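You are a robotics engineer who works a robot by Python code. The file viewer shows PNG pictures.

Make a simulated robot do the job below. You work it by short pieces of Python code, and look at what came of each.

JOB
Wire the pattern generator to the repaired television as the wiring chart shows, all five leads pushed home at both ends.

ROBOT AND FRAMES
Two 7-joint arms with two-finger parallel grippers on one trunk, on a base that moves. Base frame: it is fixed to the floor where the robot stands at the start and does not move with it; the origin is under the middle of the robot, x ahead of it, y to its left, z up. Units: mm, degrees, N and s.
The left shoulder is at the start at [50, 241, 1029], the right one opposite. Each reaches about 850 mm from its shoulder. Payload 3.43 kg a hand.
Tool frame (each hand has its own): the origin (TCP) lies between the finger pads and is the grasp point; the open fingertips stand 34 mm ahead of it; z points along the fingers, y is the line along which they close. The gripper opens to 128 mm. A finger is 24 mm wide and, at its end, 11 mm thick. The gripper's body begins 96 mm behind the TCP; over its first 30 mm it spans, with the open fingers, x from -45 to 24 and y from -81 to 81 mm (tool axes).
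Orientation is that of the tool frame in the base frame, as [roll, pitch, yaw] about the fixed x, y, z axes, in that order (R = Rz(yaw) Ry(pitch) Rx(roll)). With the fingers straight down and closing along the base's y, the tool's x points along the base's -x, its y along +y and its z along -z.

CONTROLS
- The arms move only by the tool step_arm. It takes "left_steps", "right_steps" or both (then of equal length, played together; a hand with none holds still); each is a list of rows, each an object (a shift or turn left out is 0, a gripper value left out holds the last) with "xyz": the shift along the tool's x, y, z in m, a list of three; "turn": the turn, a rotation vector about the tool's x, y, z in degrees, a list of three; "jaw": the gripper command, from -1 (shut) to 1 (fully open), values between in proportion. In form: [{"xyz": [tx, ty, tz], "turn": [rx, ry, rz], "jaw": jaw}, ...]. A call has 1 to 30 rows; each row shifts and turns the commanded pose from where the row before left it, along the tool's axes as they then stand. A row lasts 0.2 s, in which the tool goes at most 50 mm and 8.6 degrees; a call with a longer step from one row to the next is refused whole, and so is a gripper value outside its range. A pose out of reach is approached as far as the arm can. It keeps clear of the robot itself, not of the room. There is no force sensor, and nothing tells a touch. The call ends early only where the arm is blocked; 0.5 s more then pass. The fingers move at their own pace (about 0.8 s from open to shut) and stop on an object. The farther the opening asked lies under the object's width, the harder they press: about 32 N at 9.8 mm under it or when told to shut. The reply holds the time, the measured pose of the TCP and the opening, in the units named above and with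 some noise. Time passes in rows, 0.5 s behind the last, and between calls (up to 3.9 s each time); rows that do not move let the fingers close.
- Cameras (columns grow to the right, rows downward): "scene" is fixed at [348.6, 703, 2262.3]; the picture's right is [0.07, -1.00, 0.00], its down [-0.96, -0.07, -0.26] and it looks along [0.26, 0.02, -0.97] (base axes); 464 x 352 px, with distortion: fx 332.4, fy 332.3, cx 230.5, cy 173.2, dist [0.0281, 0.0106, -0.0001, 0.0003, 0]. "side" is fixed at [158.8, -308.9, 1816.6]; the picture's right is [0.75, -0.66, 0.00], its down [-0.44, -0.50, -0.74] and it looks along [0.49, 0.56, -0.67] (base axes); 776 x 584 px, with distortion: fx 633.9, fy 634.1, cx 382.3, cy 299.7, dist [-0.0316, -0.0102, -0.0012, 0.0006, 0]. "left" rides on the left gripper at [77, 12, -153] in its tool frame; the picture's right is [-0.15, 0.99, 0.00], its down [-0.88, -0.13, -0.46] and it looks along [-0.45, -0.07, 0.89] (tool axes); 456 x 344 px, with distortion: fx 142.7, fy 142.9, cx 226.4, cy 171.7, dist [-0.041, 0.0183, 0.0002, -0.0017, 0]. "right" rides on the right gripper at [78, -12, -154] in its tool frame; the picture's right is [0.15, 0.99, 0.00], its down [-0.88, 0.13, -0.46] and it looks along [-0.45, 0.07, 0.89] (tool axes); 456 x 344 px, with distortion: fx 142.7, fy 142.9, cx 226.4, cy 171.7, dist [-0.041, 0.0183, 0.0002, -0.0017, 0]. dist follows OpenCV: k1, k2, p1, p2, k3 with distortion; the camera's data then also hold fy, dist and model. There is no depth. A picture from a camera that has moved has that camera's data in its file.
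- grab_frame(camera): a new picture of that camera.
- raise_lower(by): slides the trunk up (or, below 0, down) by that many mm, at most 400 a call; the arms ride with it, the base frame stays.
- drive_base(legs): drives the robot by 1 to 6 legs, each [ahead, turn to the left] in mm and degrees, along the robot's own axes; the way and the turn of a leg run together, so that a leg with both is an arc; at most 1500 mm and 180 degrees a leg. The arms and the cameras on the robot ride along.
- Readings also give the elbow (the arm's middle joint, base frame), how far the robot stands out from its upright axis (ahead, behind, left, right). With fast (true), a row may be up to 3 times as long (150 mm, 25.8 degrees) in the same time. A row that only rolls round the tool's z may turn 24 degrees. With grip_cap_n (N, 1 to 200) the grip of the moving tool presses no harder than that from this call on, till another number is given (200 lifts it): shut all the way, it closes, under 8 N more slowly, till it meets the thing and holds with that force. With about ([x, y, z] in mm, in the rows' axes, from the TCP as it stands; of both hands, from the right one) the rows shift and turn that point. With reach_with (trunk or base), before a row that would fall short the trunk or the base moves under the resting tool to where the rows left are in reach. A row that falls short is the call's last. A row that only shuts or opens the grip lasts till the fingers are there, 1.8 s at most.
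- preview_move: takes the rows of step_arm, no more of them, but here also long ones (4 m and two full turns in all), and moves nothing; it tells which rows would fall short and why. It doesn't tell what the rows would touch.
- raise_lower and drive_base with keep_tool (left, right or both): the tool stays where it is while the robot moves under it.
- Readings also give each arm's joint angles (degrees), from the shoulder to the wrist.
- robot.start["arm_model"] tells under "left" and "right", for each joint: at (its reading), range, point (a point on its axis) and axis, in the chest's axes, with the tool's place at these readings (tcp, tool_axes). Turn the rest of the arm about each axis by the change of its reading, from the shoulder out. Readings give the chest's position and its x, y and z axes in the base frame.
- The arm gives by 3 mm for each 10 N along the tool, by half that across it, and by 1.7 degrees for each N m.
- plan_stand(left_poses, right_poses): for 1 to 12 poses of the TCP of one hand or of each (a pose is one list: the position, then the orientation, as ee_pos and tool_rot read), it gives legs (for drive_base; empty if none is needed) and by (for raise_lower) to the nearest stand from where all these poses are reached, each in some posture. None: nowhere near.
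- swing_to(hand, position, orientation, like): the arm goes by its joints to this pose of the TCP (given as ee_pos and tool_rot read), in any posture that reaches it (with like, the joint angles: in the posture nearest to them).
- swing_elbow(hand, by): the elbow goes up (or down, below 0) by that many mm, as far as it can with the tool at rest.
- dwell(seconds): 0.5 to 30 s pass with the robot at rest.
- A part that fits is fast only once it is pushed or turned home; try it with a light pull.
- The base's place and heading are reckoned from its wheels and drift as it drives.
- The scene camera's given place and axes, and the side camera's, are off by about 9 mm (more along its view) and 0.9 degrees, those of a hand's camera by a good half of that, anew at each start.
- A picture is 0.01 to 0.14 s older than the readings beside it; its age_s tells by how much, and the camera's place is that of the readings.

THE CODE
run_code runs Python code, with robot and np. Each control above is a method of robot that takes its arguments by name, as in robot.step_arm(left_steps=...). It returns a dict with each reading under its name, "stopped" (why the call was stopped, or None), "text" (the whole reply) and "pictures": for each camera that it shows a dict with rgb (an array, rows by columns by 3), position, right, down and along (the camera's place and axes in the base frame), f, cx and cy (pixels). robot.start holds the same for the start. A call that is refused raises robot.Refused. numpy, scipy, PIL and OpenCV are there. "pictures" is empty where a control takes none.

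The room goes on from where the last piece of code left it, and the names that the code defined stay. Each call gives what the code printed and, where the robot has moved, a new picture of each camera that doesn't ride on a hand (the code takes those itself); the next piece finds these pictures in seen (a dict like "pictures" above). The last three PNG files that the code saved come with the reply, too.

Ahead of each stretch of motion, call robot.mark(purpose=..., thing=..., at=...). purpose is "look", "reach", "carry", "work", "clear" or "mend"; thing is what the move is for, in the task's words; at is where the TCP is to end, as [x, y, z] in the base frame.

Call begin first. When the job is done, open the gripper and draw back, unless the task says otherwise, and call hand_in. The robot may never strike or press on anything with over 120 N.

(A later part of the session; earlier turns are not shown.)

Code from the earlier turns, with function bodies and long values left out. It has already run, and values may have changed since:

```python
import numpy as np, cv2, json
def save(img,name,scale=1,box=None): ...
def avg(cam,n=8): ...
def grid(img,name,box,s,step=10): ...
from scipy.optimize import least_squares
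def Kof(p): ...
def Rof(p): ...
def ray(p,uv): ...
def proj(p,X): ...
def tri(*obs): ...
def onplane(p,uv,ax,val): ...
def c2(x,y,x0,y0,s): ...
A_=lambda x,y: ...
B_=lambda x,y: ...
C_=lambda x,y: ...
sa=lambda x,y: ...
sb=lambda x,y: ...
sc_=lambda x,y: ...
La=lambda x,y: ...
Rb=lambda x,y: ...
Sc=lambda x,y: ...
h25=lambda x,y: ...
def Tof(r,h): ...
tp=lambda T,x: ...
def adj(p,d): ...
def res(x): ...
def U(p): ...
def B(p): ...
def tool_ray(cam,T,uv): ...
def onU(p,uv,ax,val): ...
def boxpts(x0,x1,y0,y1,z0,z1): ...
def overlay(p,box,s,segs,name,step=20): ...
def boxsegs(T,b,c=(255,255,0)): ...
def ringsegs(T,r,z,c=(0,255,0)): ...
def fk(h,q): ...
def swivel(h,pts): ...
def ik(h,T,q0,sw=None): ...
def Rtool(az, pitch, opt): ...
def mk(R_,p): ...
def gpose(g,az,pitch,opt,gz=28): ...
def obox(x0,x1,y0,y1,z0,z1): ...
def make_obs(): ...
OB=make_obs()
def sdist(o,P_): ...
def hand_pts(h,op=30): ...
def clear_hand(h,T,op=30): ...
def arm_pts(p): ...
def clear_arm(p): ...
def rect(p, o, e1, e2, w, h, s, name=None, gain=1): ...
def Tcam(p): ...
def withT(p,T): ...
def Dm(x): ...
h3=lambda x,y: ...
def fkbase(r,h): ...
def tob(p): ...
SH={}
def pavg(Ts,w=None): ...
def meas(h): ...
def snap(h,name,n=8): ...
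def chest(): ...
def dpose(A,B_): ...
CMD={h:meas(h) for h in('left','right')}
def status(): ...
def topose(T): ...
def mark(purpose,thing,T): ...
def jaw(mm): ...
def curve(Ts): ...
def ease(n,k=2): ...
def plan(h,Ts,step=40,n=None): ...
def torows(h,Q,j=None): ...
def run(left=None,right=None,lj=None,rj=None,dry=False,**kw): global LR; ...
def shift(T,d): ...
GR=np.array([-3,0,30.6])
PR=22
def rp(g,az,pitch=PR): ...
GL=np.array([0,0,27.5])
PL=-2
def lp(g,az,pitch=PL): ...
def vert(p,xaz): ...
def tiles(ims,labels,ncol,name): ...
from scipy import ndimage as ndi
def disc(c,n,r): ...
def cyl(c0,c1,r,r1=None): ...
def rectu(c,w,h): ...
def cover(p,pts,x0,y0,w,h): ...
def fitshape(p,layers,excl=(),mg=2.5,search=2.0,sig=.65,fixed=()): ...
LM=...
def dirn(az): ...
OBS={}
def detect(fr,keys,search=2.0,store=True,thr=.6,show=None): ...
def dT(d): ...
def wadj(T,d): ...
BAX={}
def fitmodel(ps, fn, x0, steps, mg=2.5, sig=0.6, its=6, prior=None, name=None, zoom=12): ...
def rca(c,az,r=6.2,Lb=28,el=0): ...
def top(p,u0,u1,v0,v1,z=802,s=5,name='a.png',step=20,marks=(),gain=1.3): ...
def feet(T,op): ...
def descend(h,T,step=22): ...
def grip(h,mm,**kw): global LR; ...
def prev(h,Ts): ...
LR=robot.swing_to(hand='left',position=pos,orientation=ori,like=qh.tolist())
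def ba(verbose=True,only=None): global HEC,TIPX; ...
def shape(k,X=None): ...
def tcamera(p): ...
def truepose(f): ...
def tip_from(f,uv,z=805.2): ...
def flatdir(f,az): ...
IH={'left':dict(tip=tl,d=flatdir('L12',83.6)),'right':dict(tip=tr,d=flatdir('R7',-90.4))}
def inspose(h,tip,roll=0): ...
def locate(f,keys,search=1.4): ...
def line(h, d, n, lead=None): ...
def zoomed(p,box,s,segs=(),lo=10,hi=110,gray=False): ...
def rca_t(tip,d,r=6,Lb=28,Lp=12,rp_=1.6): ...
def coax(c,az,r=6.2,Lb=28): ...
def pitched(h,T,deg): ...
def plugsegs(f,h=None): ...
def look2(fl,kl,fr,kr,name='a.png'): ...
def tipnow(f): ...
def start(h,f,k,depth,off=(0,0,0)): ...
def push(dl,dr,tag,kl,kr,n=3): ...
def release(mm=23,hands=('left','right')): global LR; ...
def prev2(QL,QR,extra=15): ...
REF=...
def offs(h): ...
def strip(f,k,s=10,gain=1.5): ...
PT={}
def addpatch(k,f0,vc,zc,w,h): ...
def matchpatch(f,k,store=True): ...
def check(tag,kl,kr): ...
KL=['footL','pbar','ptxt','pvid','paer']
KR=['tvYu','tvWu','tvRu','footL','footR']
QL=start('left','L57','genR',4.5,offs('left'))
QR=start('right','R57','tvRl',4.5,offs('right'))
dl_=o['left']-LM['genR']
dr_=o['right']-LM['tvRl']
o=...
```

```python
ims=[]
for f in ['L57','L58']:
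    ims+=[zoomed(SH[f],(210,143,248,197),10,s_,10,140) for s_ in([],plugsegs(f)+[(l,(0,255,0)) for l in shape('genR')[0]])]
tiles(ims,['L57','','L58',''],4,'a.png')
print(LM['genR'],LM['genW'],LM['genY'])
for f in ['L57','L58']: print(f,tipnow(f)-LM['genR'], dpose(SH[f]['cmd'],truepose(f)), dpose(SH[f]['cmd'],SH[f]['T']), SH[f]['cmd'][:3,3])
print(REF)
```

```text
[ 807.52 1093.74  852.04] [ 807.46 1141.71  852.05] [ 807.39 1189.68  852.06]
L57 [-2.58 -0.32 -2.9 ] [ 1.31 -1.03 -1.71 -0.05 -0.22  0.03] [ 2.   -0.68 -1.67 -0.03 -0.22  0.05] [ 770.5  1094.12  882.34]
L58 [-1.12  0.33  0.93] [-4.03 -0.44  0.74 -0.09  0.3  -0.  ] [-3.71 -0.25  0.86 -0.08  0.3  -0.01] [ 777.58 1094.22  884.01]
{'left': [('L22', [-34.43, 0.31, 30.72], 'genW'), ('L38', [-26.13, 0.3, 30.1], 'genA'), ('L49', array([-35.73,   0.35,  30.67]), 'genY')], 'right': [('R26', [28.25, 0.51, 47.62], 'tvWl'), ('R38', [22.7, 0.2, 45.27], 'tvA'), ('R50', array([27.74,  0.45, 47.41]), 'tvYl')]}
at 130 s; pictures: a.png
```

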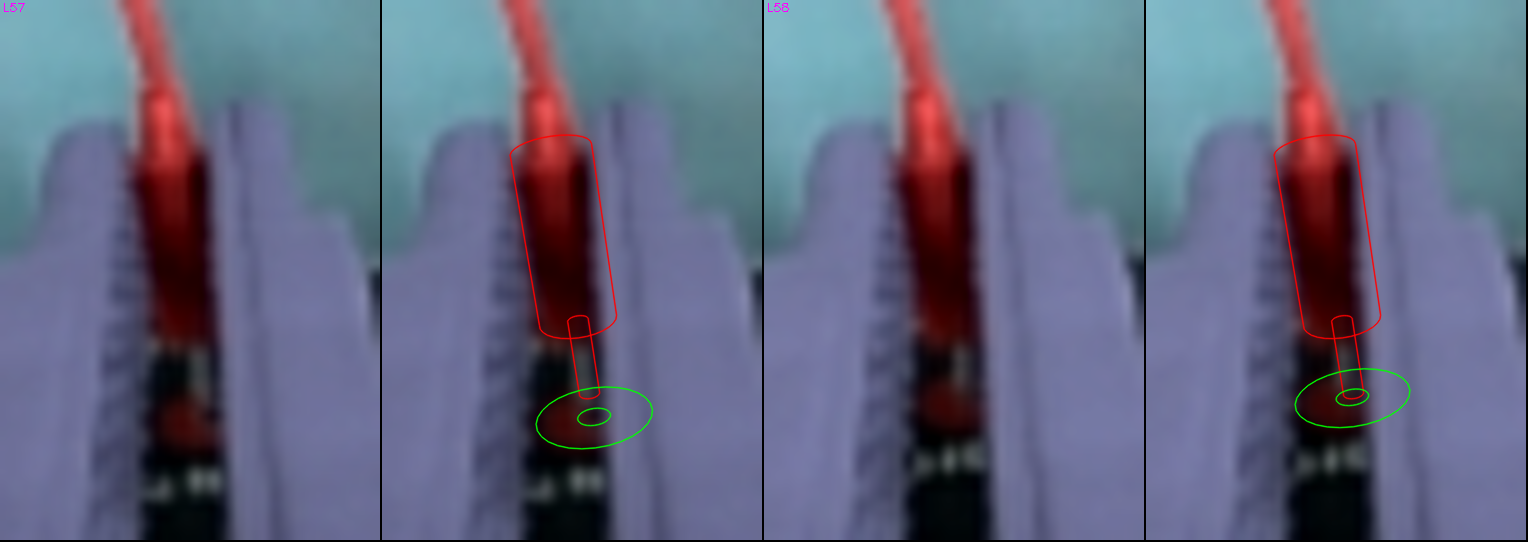

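View /tmp/a.png

```text
The path /tmp/a.png does not exist. Please provide a valid path.
```

```python
Q=[shift(CMD['left'],[-3.5,0,0]),shift(CMD['left'],[-6,-.3,-.7]),shift(CMD['left'],[-6.3,-.5,-1.6])]
mark('mend','red lead, generator plug',Q[-1]); run(left=Q)
r=check('59',KL,[]); print(r['left']-LM['genR']); print(dpose(CMD['left'],meas('left')))
```

```text
L59 ['footL', 'pbar', 'ptxt', 'pvid', 'paer'] tip [ 803.05 1093.66  850.93] err [-1.35 -0.41  0.01 -0.07 -0.2   0.07] op 10.7
[-4.47 -0.09 -1.1 ]
[-1.45 -0.33 -0.11 -0.08 -0.2   0.07]
at 131 s; pictures: scene, side
```

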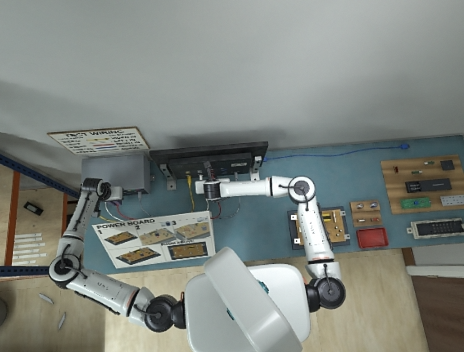

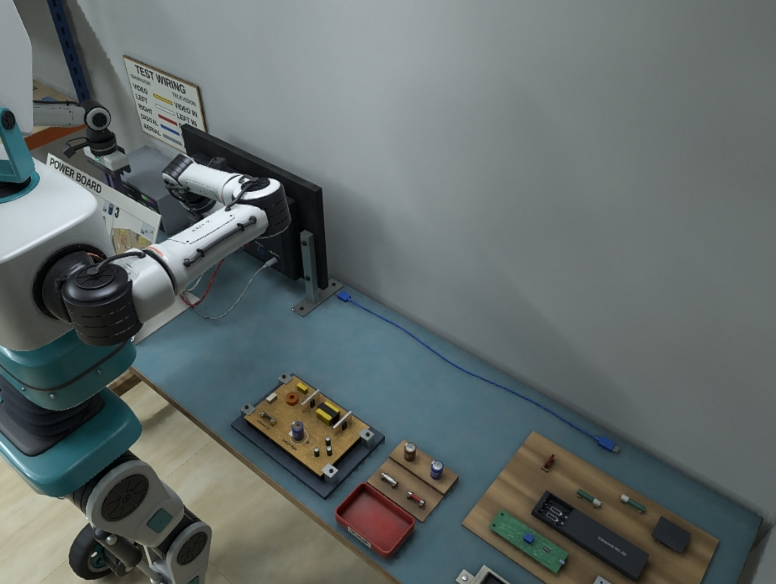

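```python
off=offs('left'); print(off)
Q=[shift(CMD['left'],[u,-.1,-.2]) for u in (1.5,3,4.3,5.8,7.3)]
mark('work','red lead, generator plug',Q[-1]); run(left=Q)
r=check('60',KL,[]); print(r['left']-LM['genR']); print(dpose(CMD['left'],meas('left')))
look2('L60','genR',None,None)
```

```text
left seated offsets [[12.58, 0.04, -0.91], [7.84, -0.28, -1.08], [12.41, -0.42, -1.65]]
[ 0.   -0.22 -1.22]
L60 ['footL', 'pbar', 'ptxt', 'pvid', 'paer'] tip [ 807.78 1093.73  850.2 ] err [-3.72 -0.26 -0.3  -0.08  0.17  0.12] op 10.7
[ 0.26 -0.   -1.83]
[-3.68 -0.59 -0.03 -0.12  0.16  0.15]
at 132 s; pictures: scene, side, a.png
```

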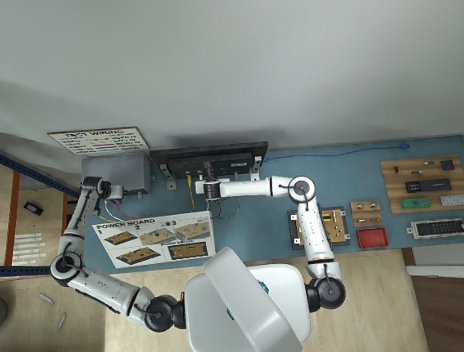

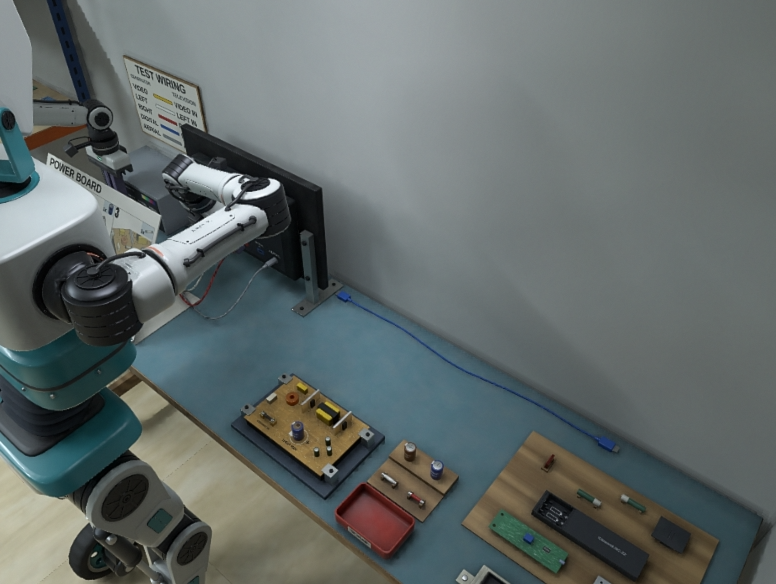

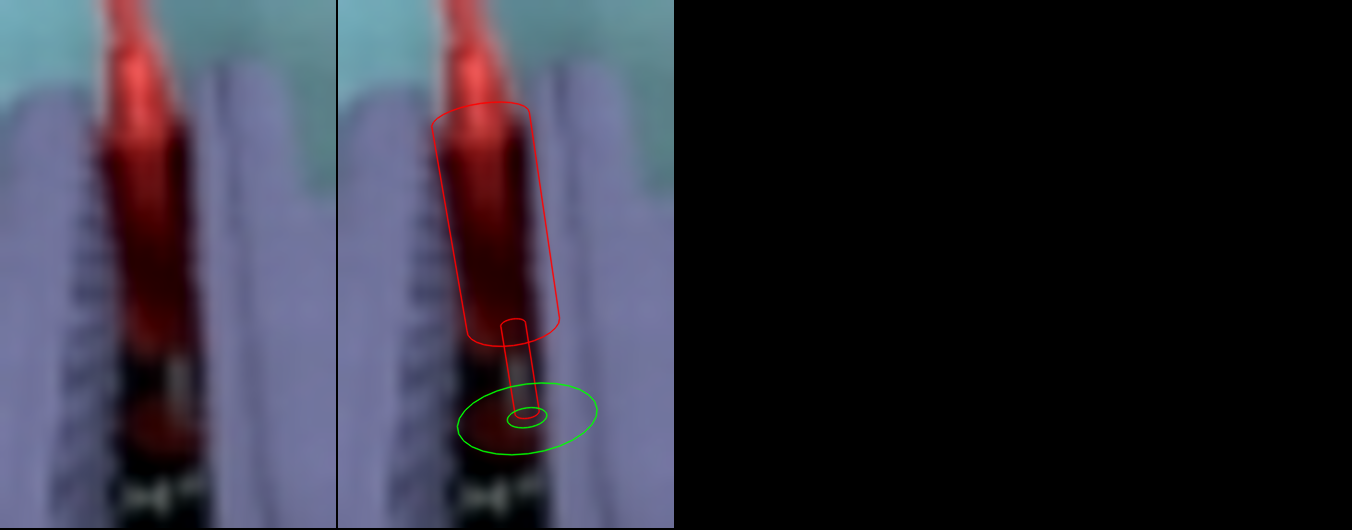

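```python
Q=[shift(CMD['left'],[u,0,.35]) for u in (1.2,2.4,3.5)]
mark('work','red lead, generator plug',Q[-1]); run(left=Q)
r=check('61',KL,[]); print(r['left']-LM['genR']); print(dpose(CMD['left'],meas('left')))
```

```text
L61 ['footL', 'pbar', 'ptxt', 'pvid', 'paer'] tip [ 810.91 1093.59  849.53] err [-3.94 -0.24 -1.17 -0.21  0.44 -0.05] op 10.7
[ 3.39 -0.16 -2.51]
[-4.09  0.08 -1.13 -0.2   0.44 -0.04]
at 133 s; pictures: scene, side
```

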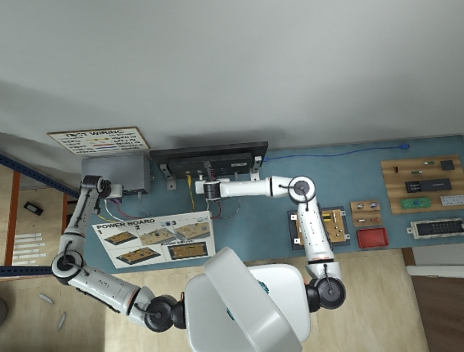

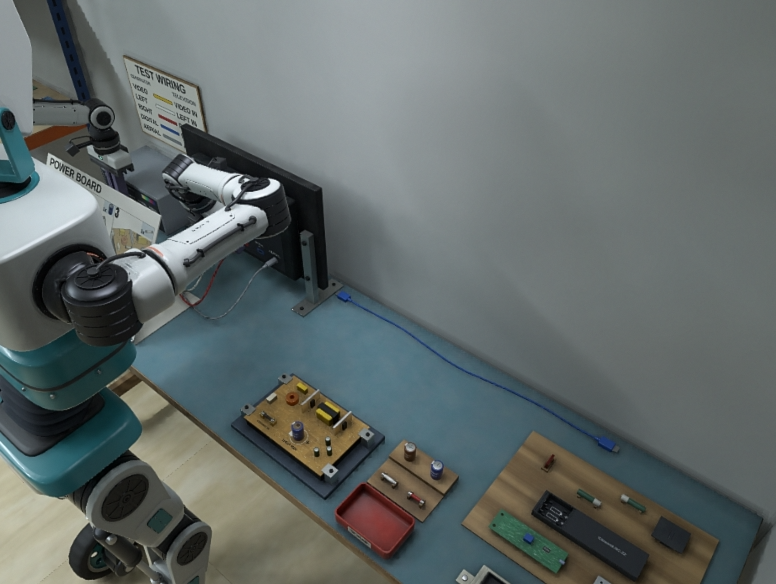

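```python
QL=line('left',[12.2,0,-.8],7); QR=line('right',[16.8,0,-1.8],7)
mark('work','red lead, both plugs pressed home',QR[-1]); run(left=QL,right=QR)
r=check('62',KL,['tvYu','tvWu','footL','footR']); print(r['left']-LM['genR'],r['right']-LM['tvRl'])
look2('L62','genR','R62','tvRl')
```

```text
L62 ['footL', 'pbar', 'ptxt', 'pvid', 'paer'] tip [ 819.71 1093.6   850.03] err [-7.14 -0.36  0.34 -0.07  0.81  0.04] op 10.6
R62 ['tvYu', 'tvWu', 'footL', 'footR'] tip [860.79 678.84 890.63] err [-7.87 -0.59  2.71  0.15  0.65  0.22] op 10.6
[12.2  -0.16 -2.  ] [12.72  0.3  -1.27]
at 134 s; pictures: scene, side, a.png
```

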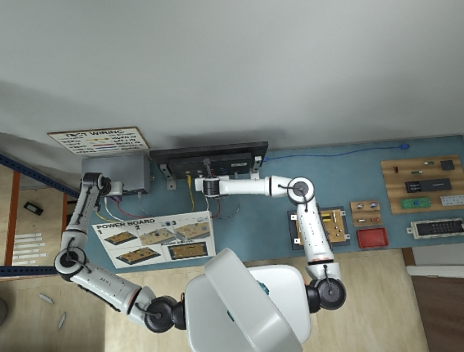

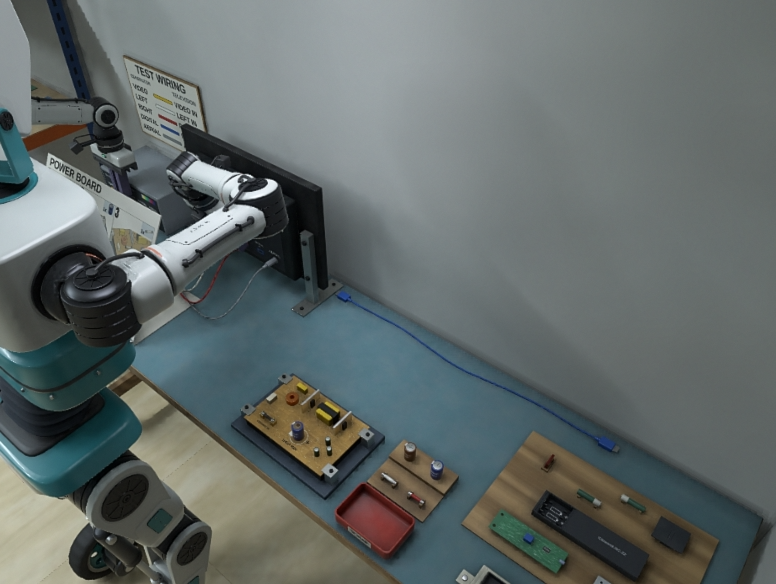

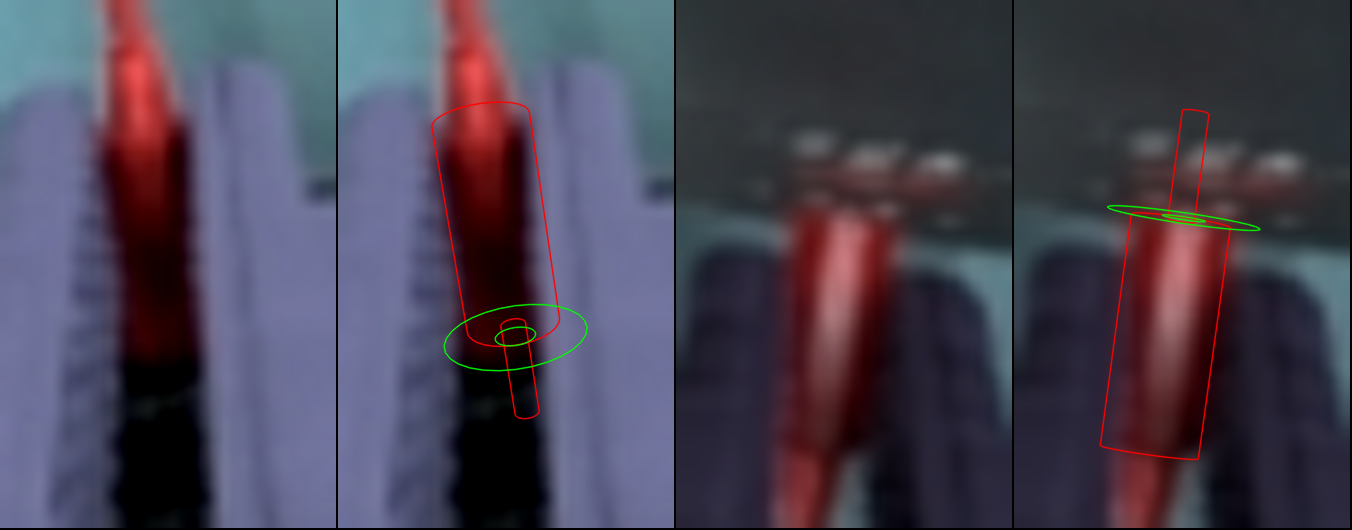

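```python
QL=line('left',[1.2,0,0],2); QR=line('right',[1.6,0,0],2)
run(left=QL,right=QR)
r=check('63',KL,['tvYu','tvWu','footL','footR']); print(r['left']-LM['genR'],r['right']-LM['tvRl'])
print(offs('right'))
print(dpose(SH['L62']['T'],SH['L63']['T']),dpose(SH['R62']['T'],SH['R63']['T']))
```

```text
L63 ['footL', 'pbar', 'ptxt', 'pvid', 'paer'] tip [ 819.68 1093.64  850.1 ] err [-8.35 -0.31  0.42 -0.07  0.84  0.03] op 10.6
R63 ['tvYu', 'tvWu', 'footL', 'footR'] tip [860.82 678.97 890.59] err [-9.43 -0.43  2.69  0.12  0.67  0.22] op 10.6
[12.18 -0.12 -1.95] [12.75  0.43 -1.32]
right seated offsets [[13.6, 0.19, -1.37], [9.93, 0.29, -1.04], [13.17, 0.5, -0.98]]
[ 0.    0.33 -1.13]
[ 0.05  0.01  0.03 -0.    0.03 -0.02] [ 0.03  0.02  0.01 -0.01  0.01 -0.01]
at 135 s; pictures: scene, side
```

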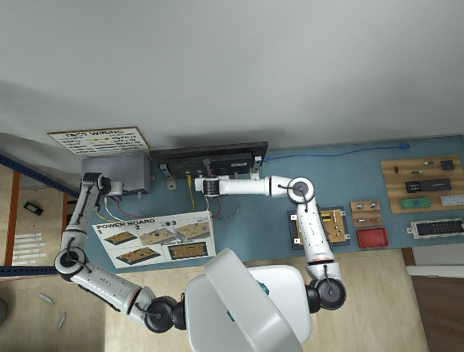

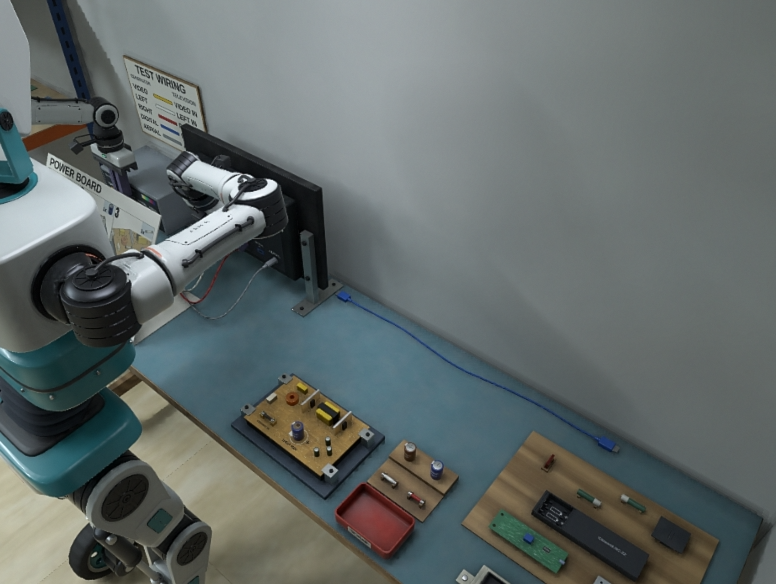

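```python
QL=line('left',[-9.7,0,.3],4); QR=line('right',[-11,0,2.0],4)
mark('work','red lead, light pull on both plugs',QR[-1]); run(left=QL,right=QR)
r=check('64',KL,['tvYu','tvWu','footL','footR']); print(r['left']-LM['genR'],r['right']-LM['tvRl'])
print(dpose(SH['L63']['T'],SH['L64']['T']),dpose(SH['R63']['T'],SH['R64']['T']))
```

```text
L64 ['footL', 'pbar', 'ptxt', 'pvid', 'paer'] tip [ 819.73 1093.65  850.15] err [ 0.74 -0.37 -0.51  0.03 -0.36  0.06] op 10.6
R64 ['tvYu', 'tvWu', 'footL', 'footR'] tip [860.89 678.94 890.31] err [ 1.15 -0.39 -0.2   0.17 -0.16  0.09] op 10.6
[12.23 -0.11 -1.88] [12.82  0.39 -1.58]
[-0.47 -0.47 -0.62  0.11 -1.2   0.03] [-0.2   0.12 -0.98  0.04 -0.83 -0.15]
at 136 s; pictures: scene, side
```

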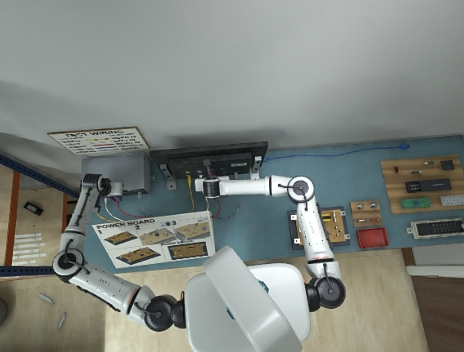

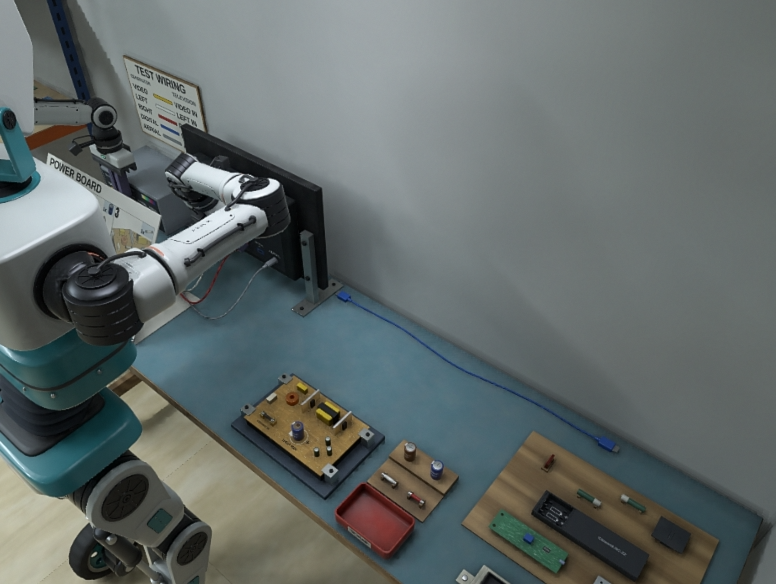

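```python
snap('side','S64',12); snap('scene','C64',12)
im=top(SH['S64'],560,990,-300,800,z=800,s=1.3,name='a.png',step=50)
# which hand frames saw blueL closely?
X=np.array([925,436,801.])
for k,p in SH.items():
    if p['h'] in('left','right'):
        d=X-np.array(p['position']); 
        z=d@np.array(p['along']); 
        if z>0:
            x=d@np.array(p['right'])/z; y=d@np.array(p['down'])/z
            if abs(x)<1.6 and abs(y)<1.2 and np.linalg.norm(d)<420: print(k,round(np.linalg.norm(d)),np.round(p['position']),round(x,2),round(y,2))
print(OB)
print(GL,GR,PL,PR)
```

```text
R5 410 [ 748.  196. 1082.] -0.82 0.63
R6 360 [ 745.  205. 1010.] -1.05 0.88
R7 359 [ 744.  206. 1009.] -1.06 0.87
L10 356 [ 689.  431. 1067.] -0.81 -0.18
L11 307 [690. 422. 999.] -1.04 -0.07
L12 307 [691. 420. 999.] -1.03 -0.08
R13 396 [ 747.  484. 1152.] 0.11 -0.62
R14 384 [ 772.  621. 1101.] 0.61 -0.52
L30 347 [ 715.  430. 1077.] -0.71 -0.21
L31 287 [718. 429. 999.] -0.91 -0.1
L32 288 [ 716.  429. 1000.] -0.92 -0.09
R33 351 [ 817.  590. 1097.] 0.49 -0.38
R34 351 [ 817.  590. 1097.] 0.49 -0.38
R35 348 [ 827.  589. 1098.] 0.49 -0.36
R36 347 [ 829.  588. 1098.] 0.49 -0.35
R37 346 [ 835.  589. 1098.] 0.49 -0.33
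R38 346 [ 833.  589. 1098.] 0.48 -0.33
L42 337 [ 733.  426. 1078.] -0.61 -0.17
L43 280 [ 729.  416. 1000.] -0.73 0.06
L44 280 [728. 416. 999.] -0.73 0.06
R51 405 [ 828.  132. 1050.] -0.6 0.98
R52 384 [ 827.  129. 1010.] -0.67 1.19
R53 382 [ 828.  131. 1010.] -0.67 1.19
L54 342 [ 727.  432. 1079.] -0.61 -0.14
L55 279 [729. 426. 999.] -0.75 0.04
L56 279 [729. 424. 999.] -0.74 0.04
R57 405 [ 815.  689. 1098.] 0.81 -0.34
R58 403 [ 822.  688. 1098.] 0.8 -0.31
R62 401 [ 834.  689. 1098.] 0.8 -0.28
R63 401 [ 834.  689. 1098.] 0.8 -0.28
R64 401 [ 831.  689. 1097.] 0.79 -0.28
{'housing': (array([864., 676., 963.]), array([[1., 0., 0.],
       [0., 1., 0.],
       [0., 0., 1.]]), array([ 16., 160., 103.])), 'screen': (array([887.5, 677.5, 971. ]), array([[1., 0., 0.],
       [0., 1., 0.],
       [0., 0., 1.]]), array([ 10.5, 222.5, 141. ])), 'postR': (array([872. , 486.5, 896.5]), array([[1., 0., 0.],
       [0., 1., 0.],
       [0., 0., 1.]]), array([ 10. ,  10.5, 100.5])), 'postL': (array([872. , 868.5, 896.5]), array([[1., 0., 0.],
       [0., 1., 0.],
       [0., 0., 1.]]), array([ 10. ,  10.5, 100.5])), 'gen': (array([ 884. , 1094.5,  853. ]), array([[1., 0., 0.],
       [0., 1., 0.],
       [0., 0., 1.]]), array([ 76. , 129.5,  57. ])), 'wall': (array([1034.,  300., 1250.]), array([[1., 0., 0.],
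       [0., 1., 0.],
       [0., 0., 1.]]), array([  66., 1200., 1250.])), 'board': (array([593.5, 237.5, 830.5]), array([[1., 0., 0.],
       [0., 1., 0.],
       [0., 0., 1.]]), array([ 78.5, 137.5,  34.5])), 'sign': (array([583.5, 904.5, 928.5]), array([[ 0.49, -0.03, -0.87],
       [ 0.01,  1.  , -0.02],
       [ 0.87,  0.  ,  0.49]]), array([151.77, 214.09,   4.  ]))}
[ 0.   0.  27.5] [-3.   0.  30.6] -2 22
at 136 s; pictures: a.png
```

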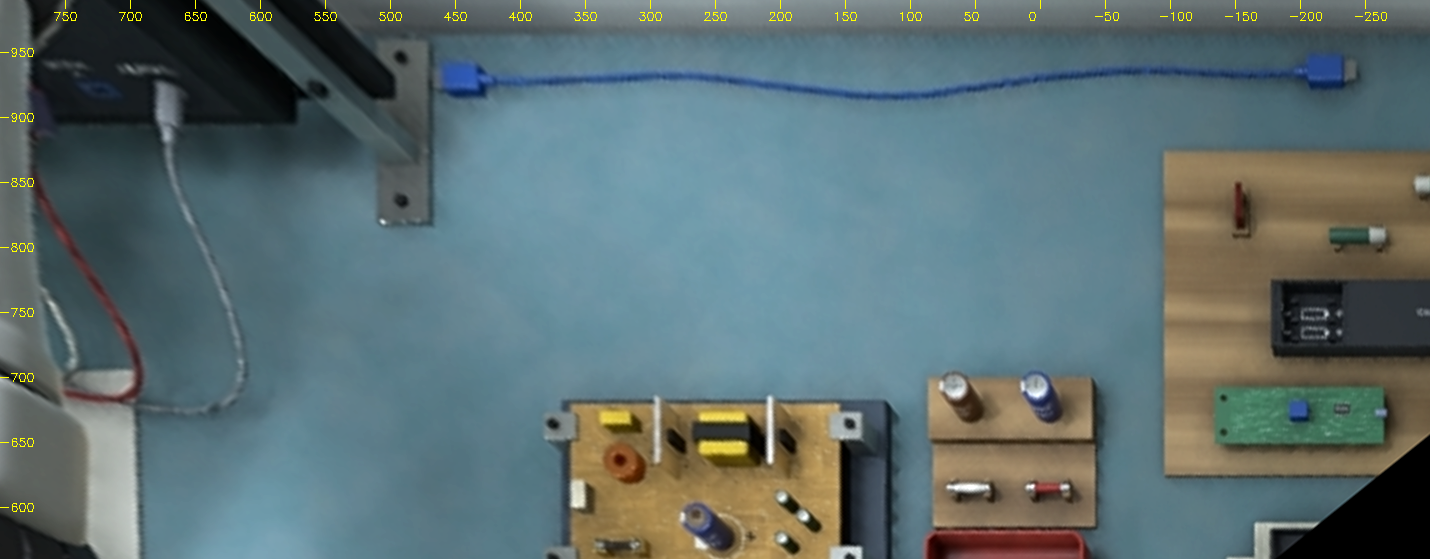

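```python
ims=[];lab=[]
for f in ['S64','L12','L44','L56','R53','R7']:
    ims.append(top(SH[f],870,990,390,510,z=802,s=4,name=None,step=20)); lab.append(f)
tiles(ims,lab,3,'a.png')
ims=[];lab=[]
for f in ['S64','C64','R53','R7']:
    ims.append(top(SH[f],890,980,-270,-170,z=802,s=5,name=None,step=20)); lab.append(f)
tiles(ims,lab,2,'b.png')
save(SH['S64']['rgb'].astype(np.uint8),'c.png',12,(590,425,630,460))
```

```text
at 136 s; pictures: a.png, b.png, c.png
```

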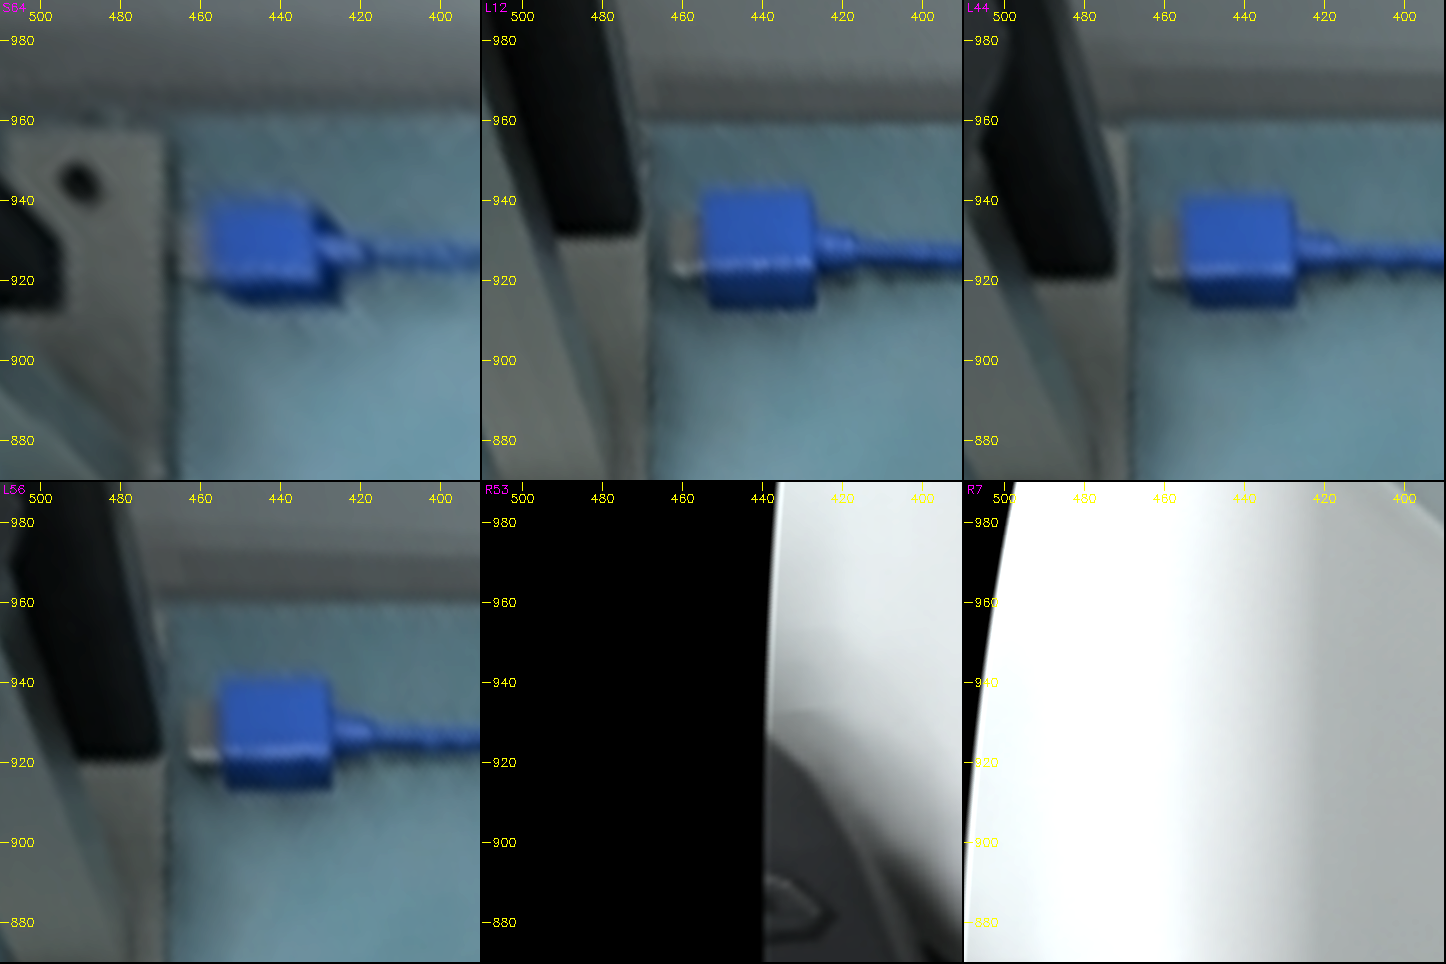

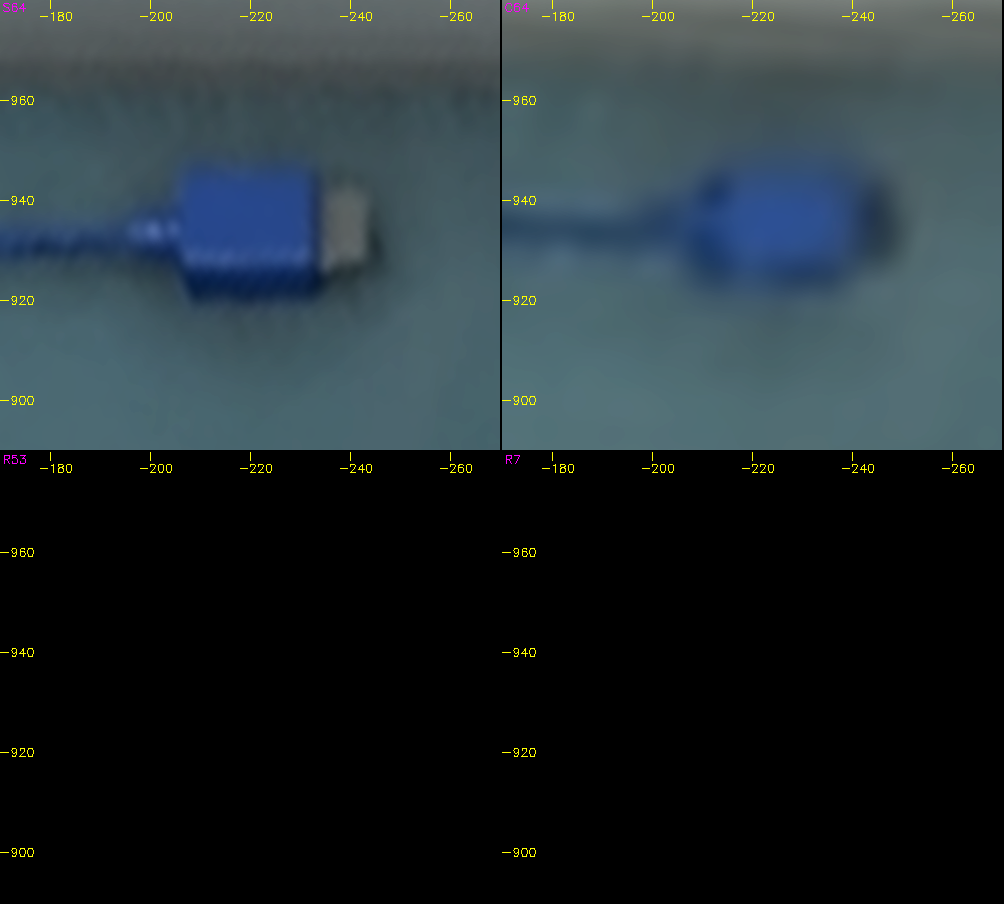

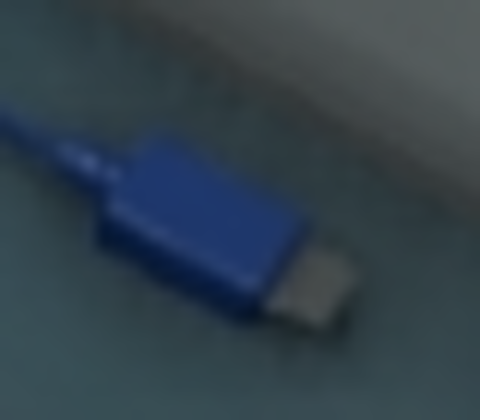

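```python
REF['left'].append(('L64',IH['left']['tip'].copy(),'genR')); REF['right'].append(('R64',IH['right']['tip'].copy(),'tvRl'))
GA=np.array([3,0,30.6])
def ra(g,az,pitch=22): R_=Rtool(az,pitch,'A'); return mk(R_,np.array(g,float)-R_@GA)
TB=ra([888,438,807],90,24); TBp=shift(TB,-TB[:3,2]*70)
W=[shift(CMD['right'],[-14,-6,42]),rp([772,570,955],-18),rp([780,440,935],-52,8),ra([835,392,898],108,12),TBp]
QR=plan('right',W)
print(len(QR),[clear_hand('right',T,23 if i<len(QR)-7 else 108) for i,T in enumerate(QR)], clear_hand('right',TB,108))
print(robot.preview_move(right_steps=torows('right',QR[::2]+[QR[-1],TB,ra([800,440,835],80,24),ra([735,515,807],70,24)]))['text'][:600])
for g,az in [((735,515),70),((735,515),85),((735,515),100),((720,530),100),((750,520),90)]:
    T=lp([g[0],g[1],804],az)
    print(g,az,robot.preview_move(left_steps=torows('left',[lp([768,960,968],0),lp([768,800,988],0),lp([752,600,968],36),shift(T,[0,0,70]),T]))['text'][:200])
```

```text
19 [(10, 'housing'), (19, 'housing'), (32, 'housing'), (46, 'sign'), (55, 'housing'), (54, 'housing'), (52, 'housing'), (42, 'housing'), (29, 'housing'), (34, 'housing'), (33, 'screen'), (30, 'screen'), (16, 'screen'), (24, 'screen'), (29, 'screen'), (36, 'screen'), (23, 'wall'), (13, 'wall'), (9, 'wall')] (9, 'wall')
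every row is in reach
(735, 515) 70 left hand would fall short: row 3, 4, 5 (row 3: the arm would meet the other arm; short by 182.0 mm and 33.0 degrees; another posture of the arm reaches the last pose; with reach_with the robot looks 
(735, 515) 85 left hand would fall short: row 3, 4, 5 (row 3: the arm would meet the other arm; short by 182.0 mm and 33.0 degrees; another posture of the arm reaches the last pose; with reach_with the robot looks 
(735, 515) 100 left hand would fall short: row 3, 4, 5 (row 3: the arm would meet the other arm; short by 182.0 mm and 33.0 degrees; another posture of the arm reaches the last pose; with reach_with the robot looks 
(720, 530) 100 left hand would fall short: row 3, 4, 5 (row 3: the arm would meet the other arm; short by 182.0 mm and 33.0 degrees; another posture of the arm reaches the last pose; with reach_with the robot looks 
(750, 520) 90 left hand would fall short: row 3, 4, 5 (row 3: the arm would meet the other arm; short by 182.0 mm and 33.0 degrees; no clear posture reaches the last pose from here; it does with the base 100.0 mm a
at 136 s; pictures: scene, side
```

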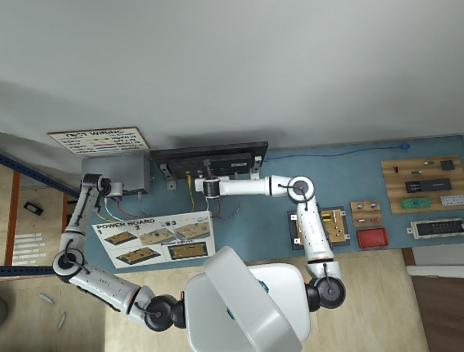

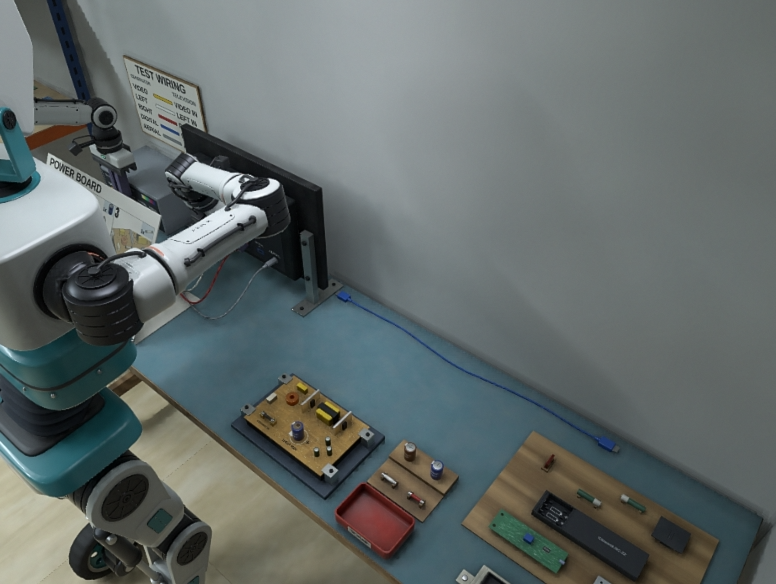

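```python
Lup=shift(CMD['left'],[-8,0,44]); Rup=shift(CMD['right'],[-14,-6,42])
mark('clear','red lead',Rup); release(23)
snap('left','L65',10); snap('right','R65',10)
TB=ra([886,438,807],90,24); TBp=shift(TB,-TB[:3,2]*70)
W=[Rup,rp([770,570,955],-18),rp([772,440,938],-52,8),ra([828,388,900],108,12),TBp]
QR=plan('right',W); QL=plan('left',[Lup,lp([768,960,968],0)],n=12)
print([clear_hand('right',T,23 if i<len(QR)-7 else 84)[0] for i,T in enumerate(QR)],[clear_hand('left',T,23)[0] for T in QL])
mark('reach','blue lead, near plug',TBp); run(left=QL,right=QR,rj={len(QR)-7:84})
status(); snap('right','R66',10); snap('left','L66',10)
save(SH['R66']['rgb'].astype(np.uint8),'a.png',3)
top(SH['R66'],810,990,360,520,z=802,s=5,name='b.png',step=20)
```

```text
[10, 19, 33, 45, 57, 56, 55, 47, 35, 37, 42, 37, 30, 34, 37, 38, 29, 20, 16] [11, 15, 18, 20, 23, 29, 37, 45, 51, 56, 58, 58]
t 142.2 stopped None chest [ 312.63  603.32 1231.9 ] [("left joints allow a turn about the tool's z of", [200.0, -140.0]), ("right joints allow a turn about the tool's z of", [60.0, -280.0])]
left [767.04 959.1  994.17] err [-1.92 -0.9  -1.31 -0.1  -0.01  0.13] op 22.8 
   q [ 101.5   59.9 -105.3   96.6   96.2  -85.6   33.8] sw 8 (126, 'screen') (58, 'gen')
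right [885.31 400.1  900.11] err [-0.69  0.28 -0.01  0.11  0.26  0.03] op 84.1 
   q [ 74.4  40.7 -84.5  66.3 -76.4  70.9 112. ] sw -2 (39, 'wall') (16, 'wall')
at 142 s; pictures: scene, side, a.png, b.png
```

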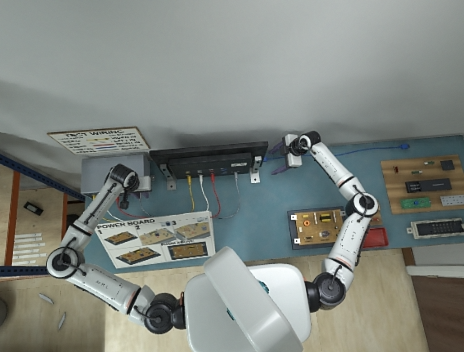

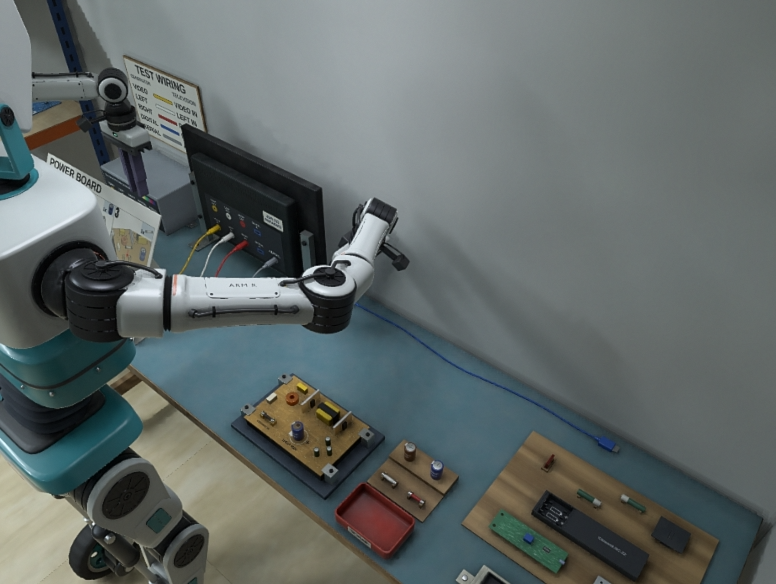

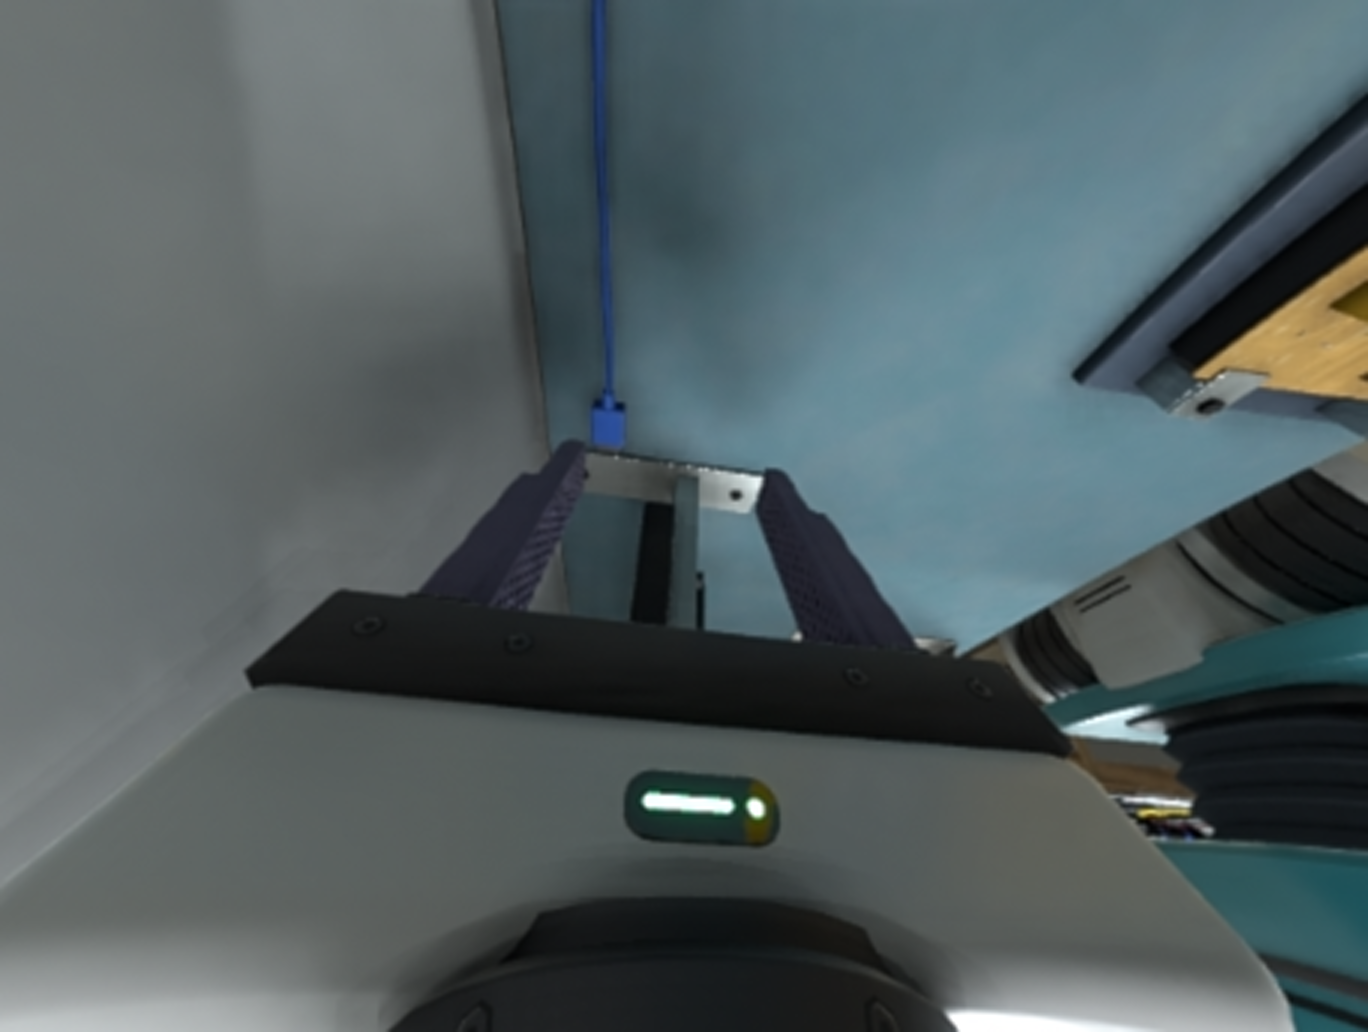

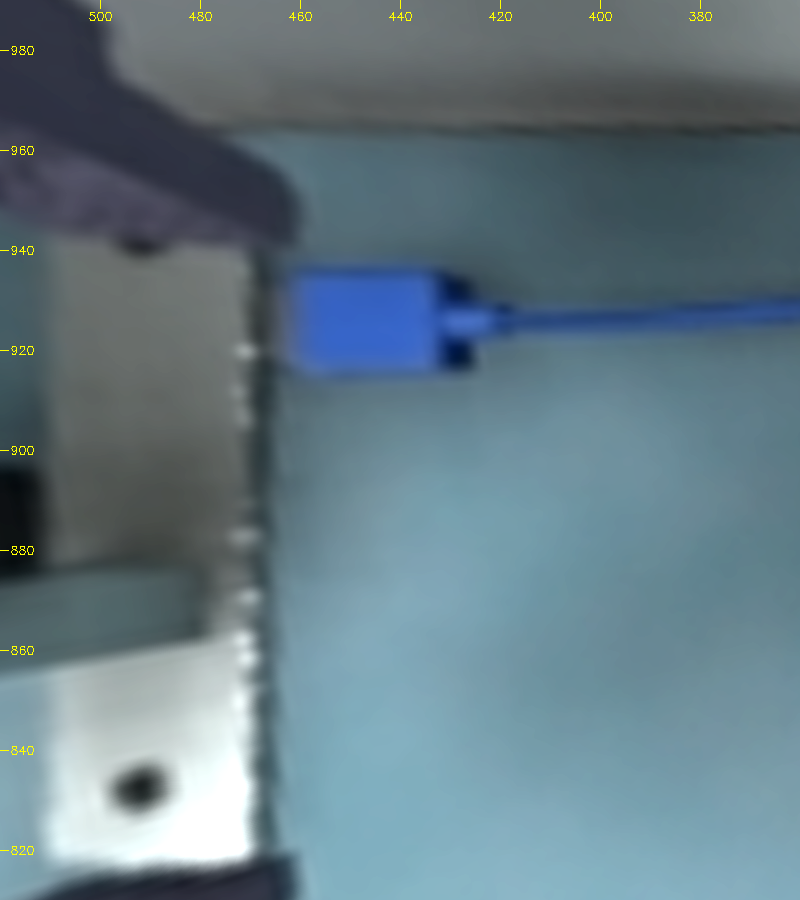

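```python
for g,az in [((735,515),70),((735,515),85),((735,515),100),((720,530),100),((750,520),90),((725,540),90)]:
    T=lp([g[0],g[1],804],az)
    print(g,az,robot.preview_move(left_steps=torows('left',[lp([768,800,988],0),lp([752,600,968],36),shift(T,[0,0,70]),T]))['text'][:160])
tiles([strip('R65','tvRl'),strip('L65','genR'),top(SH['L66'],640,830,900,1230,z=840,s=3,name=None,step=50)],['','',''],3,'a.png')
snap('side','S66',10); snap('scene','C66',10)
top(SH['C66'],600,900,400,900,z=800,s=2.5,name='b.png',step=50)
save(SH['S66']['rgb'].astype(np.uint8),'c.png',7,(160,190,310,290))
```

```text
(735, 515) 70 every row is in reach
(735, 515) 85 every row is in reach
(735, 515) 100 every row is in reach
(720, 530) 100 every row is in reach
(750, 520) 90 every row is in reach
(725, 540) 90 every row is in reach
at 142 s; pictures: scene, side, b.png, c.png
```

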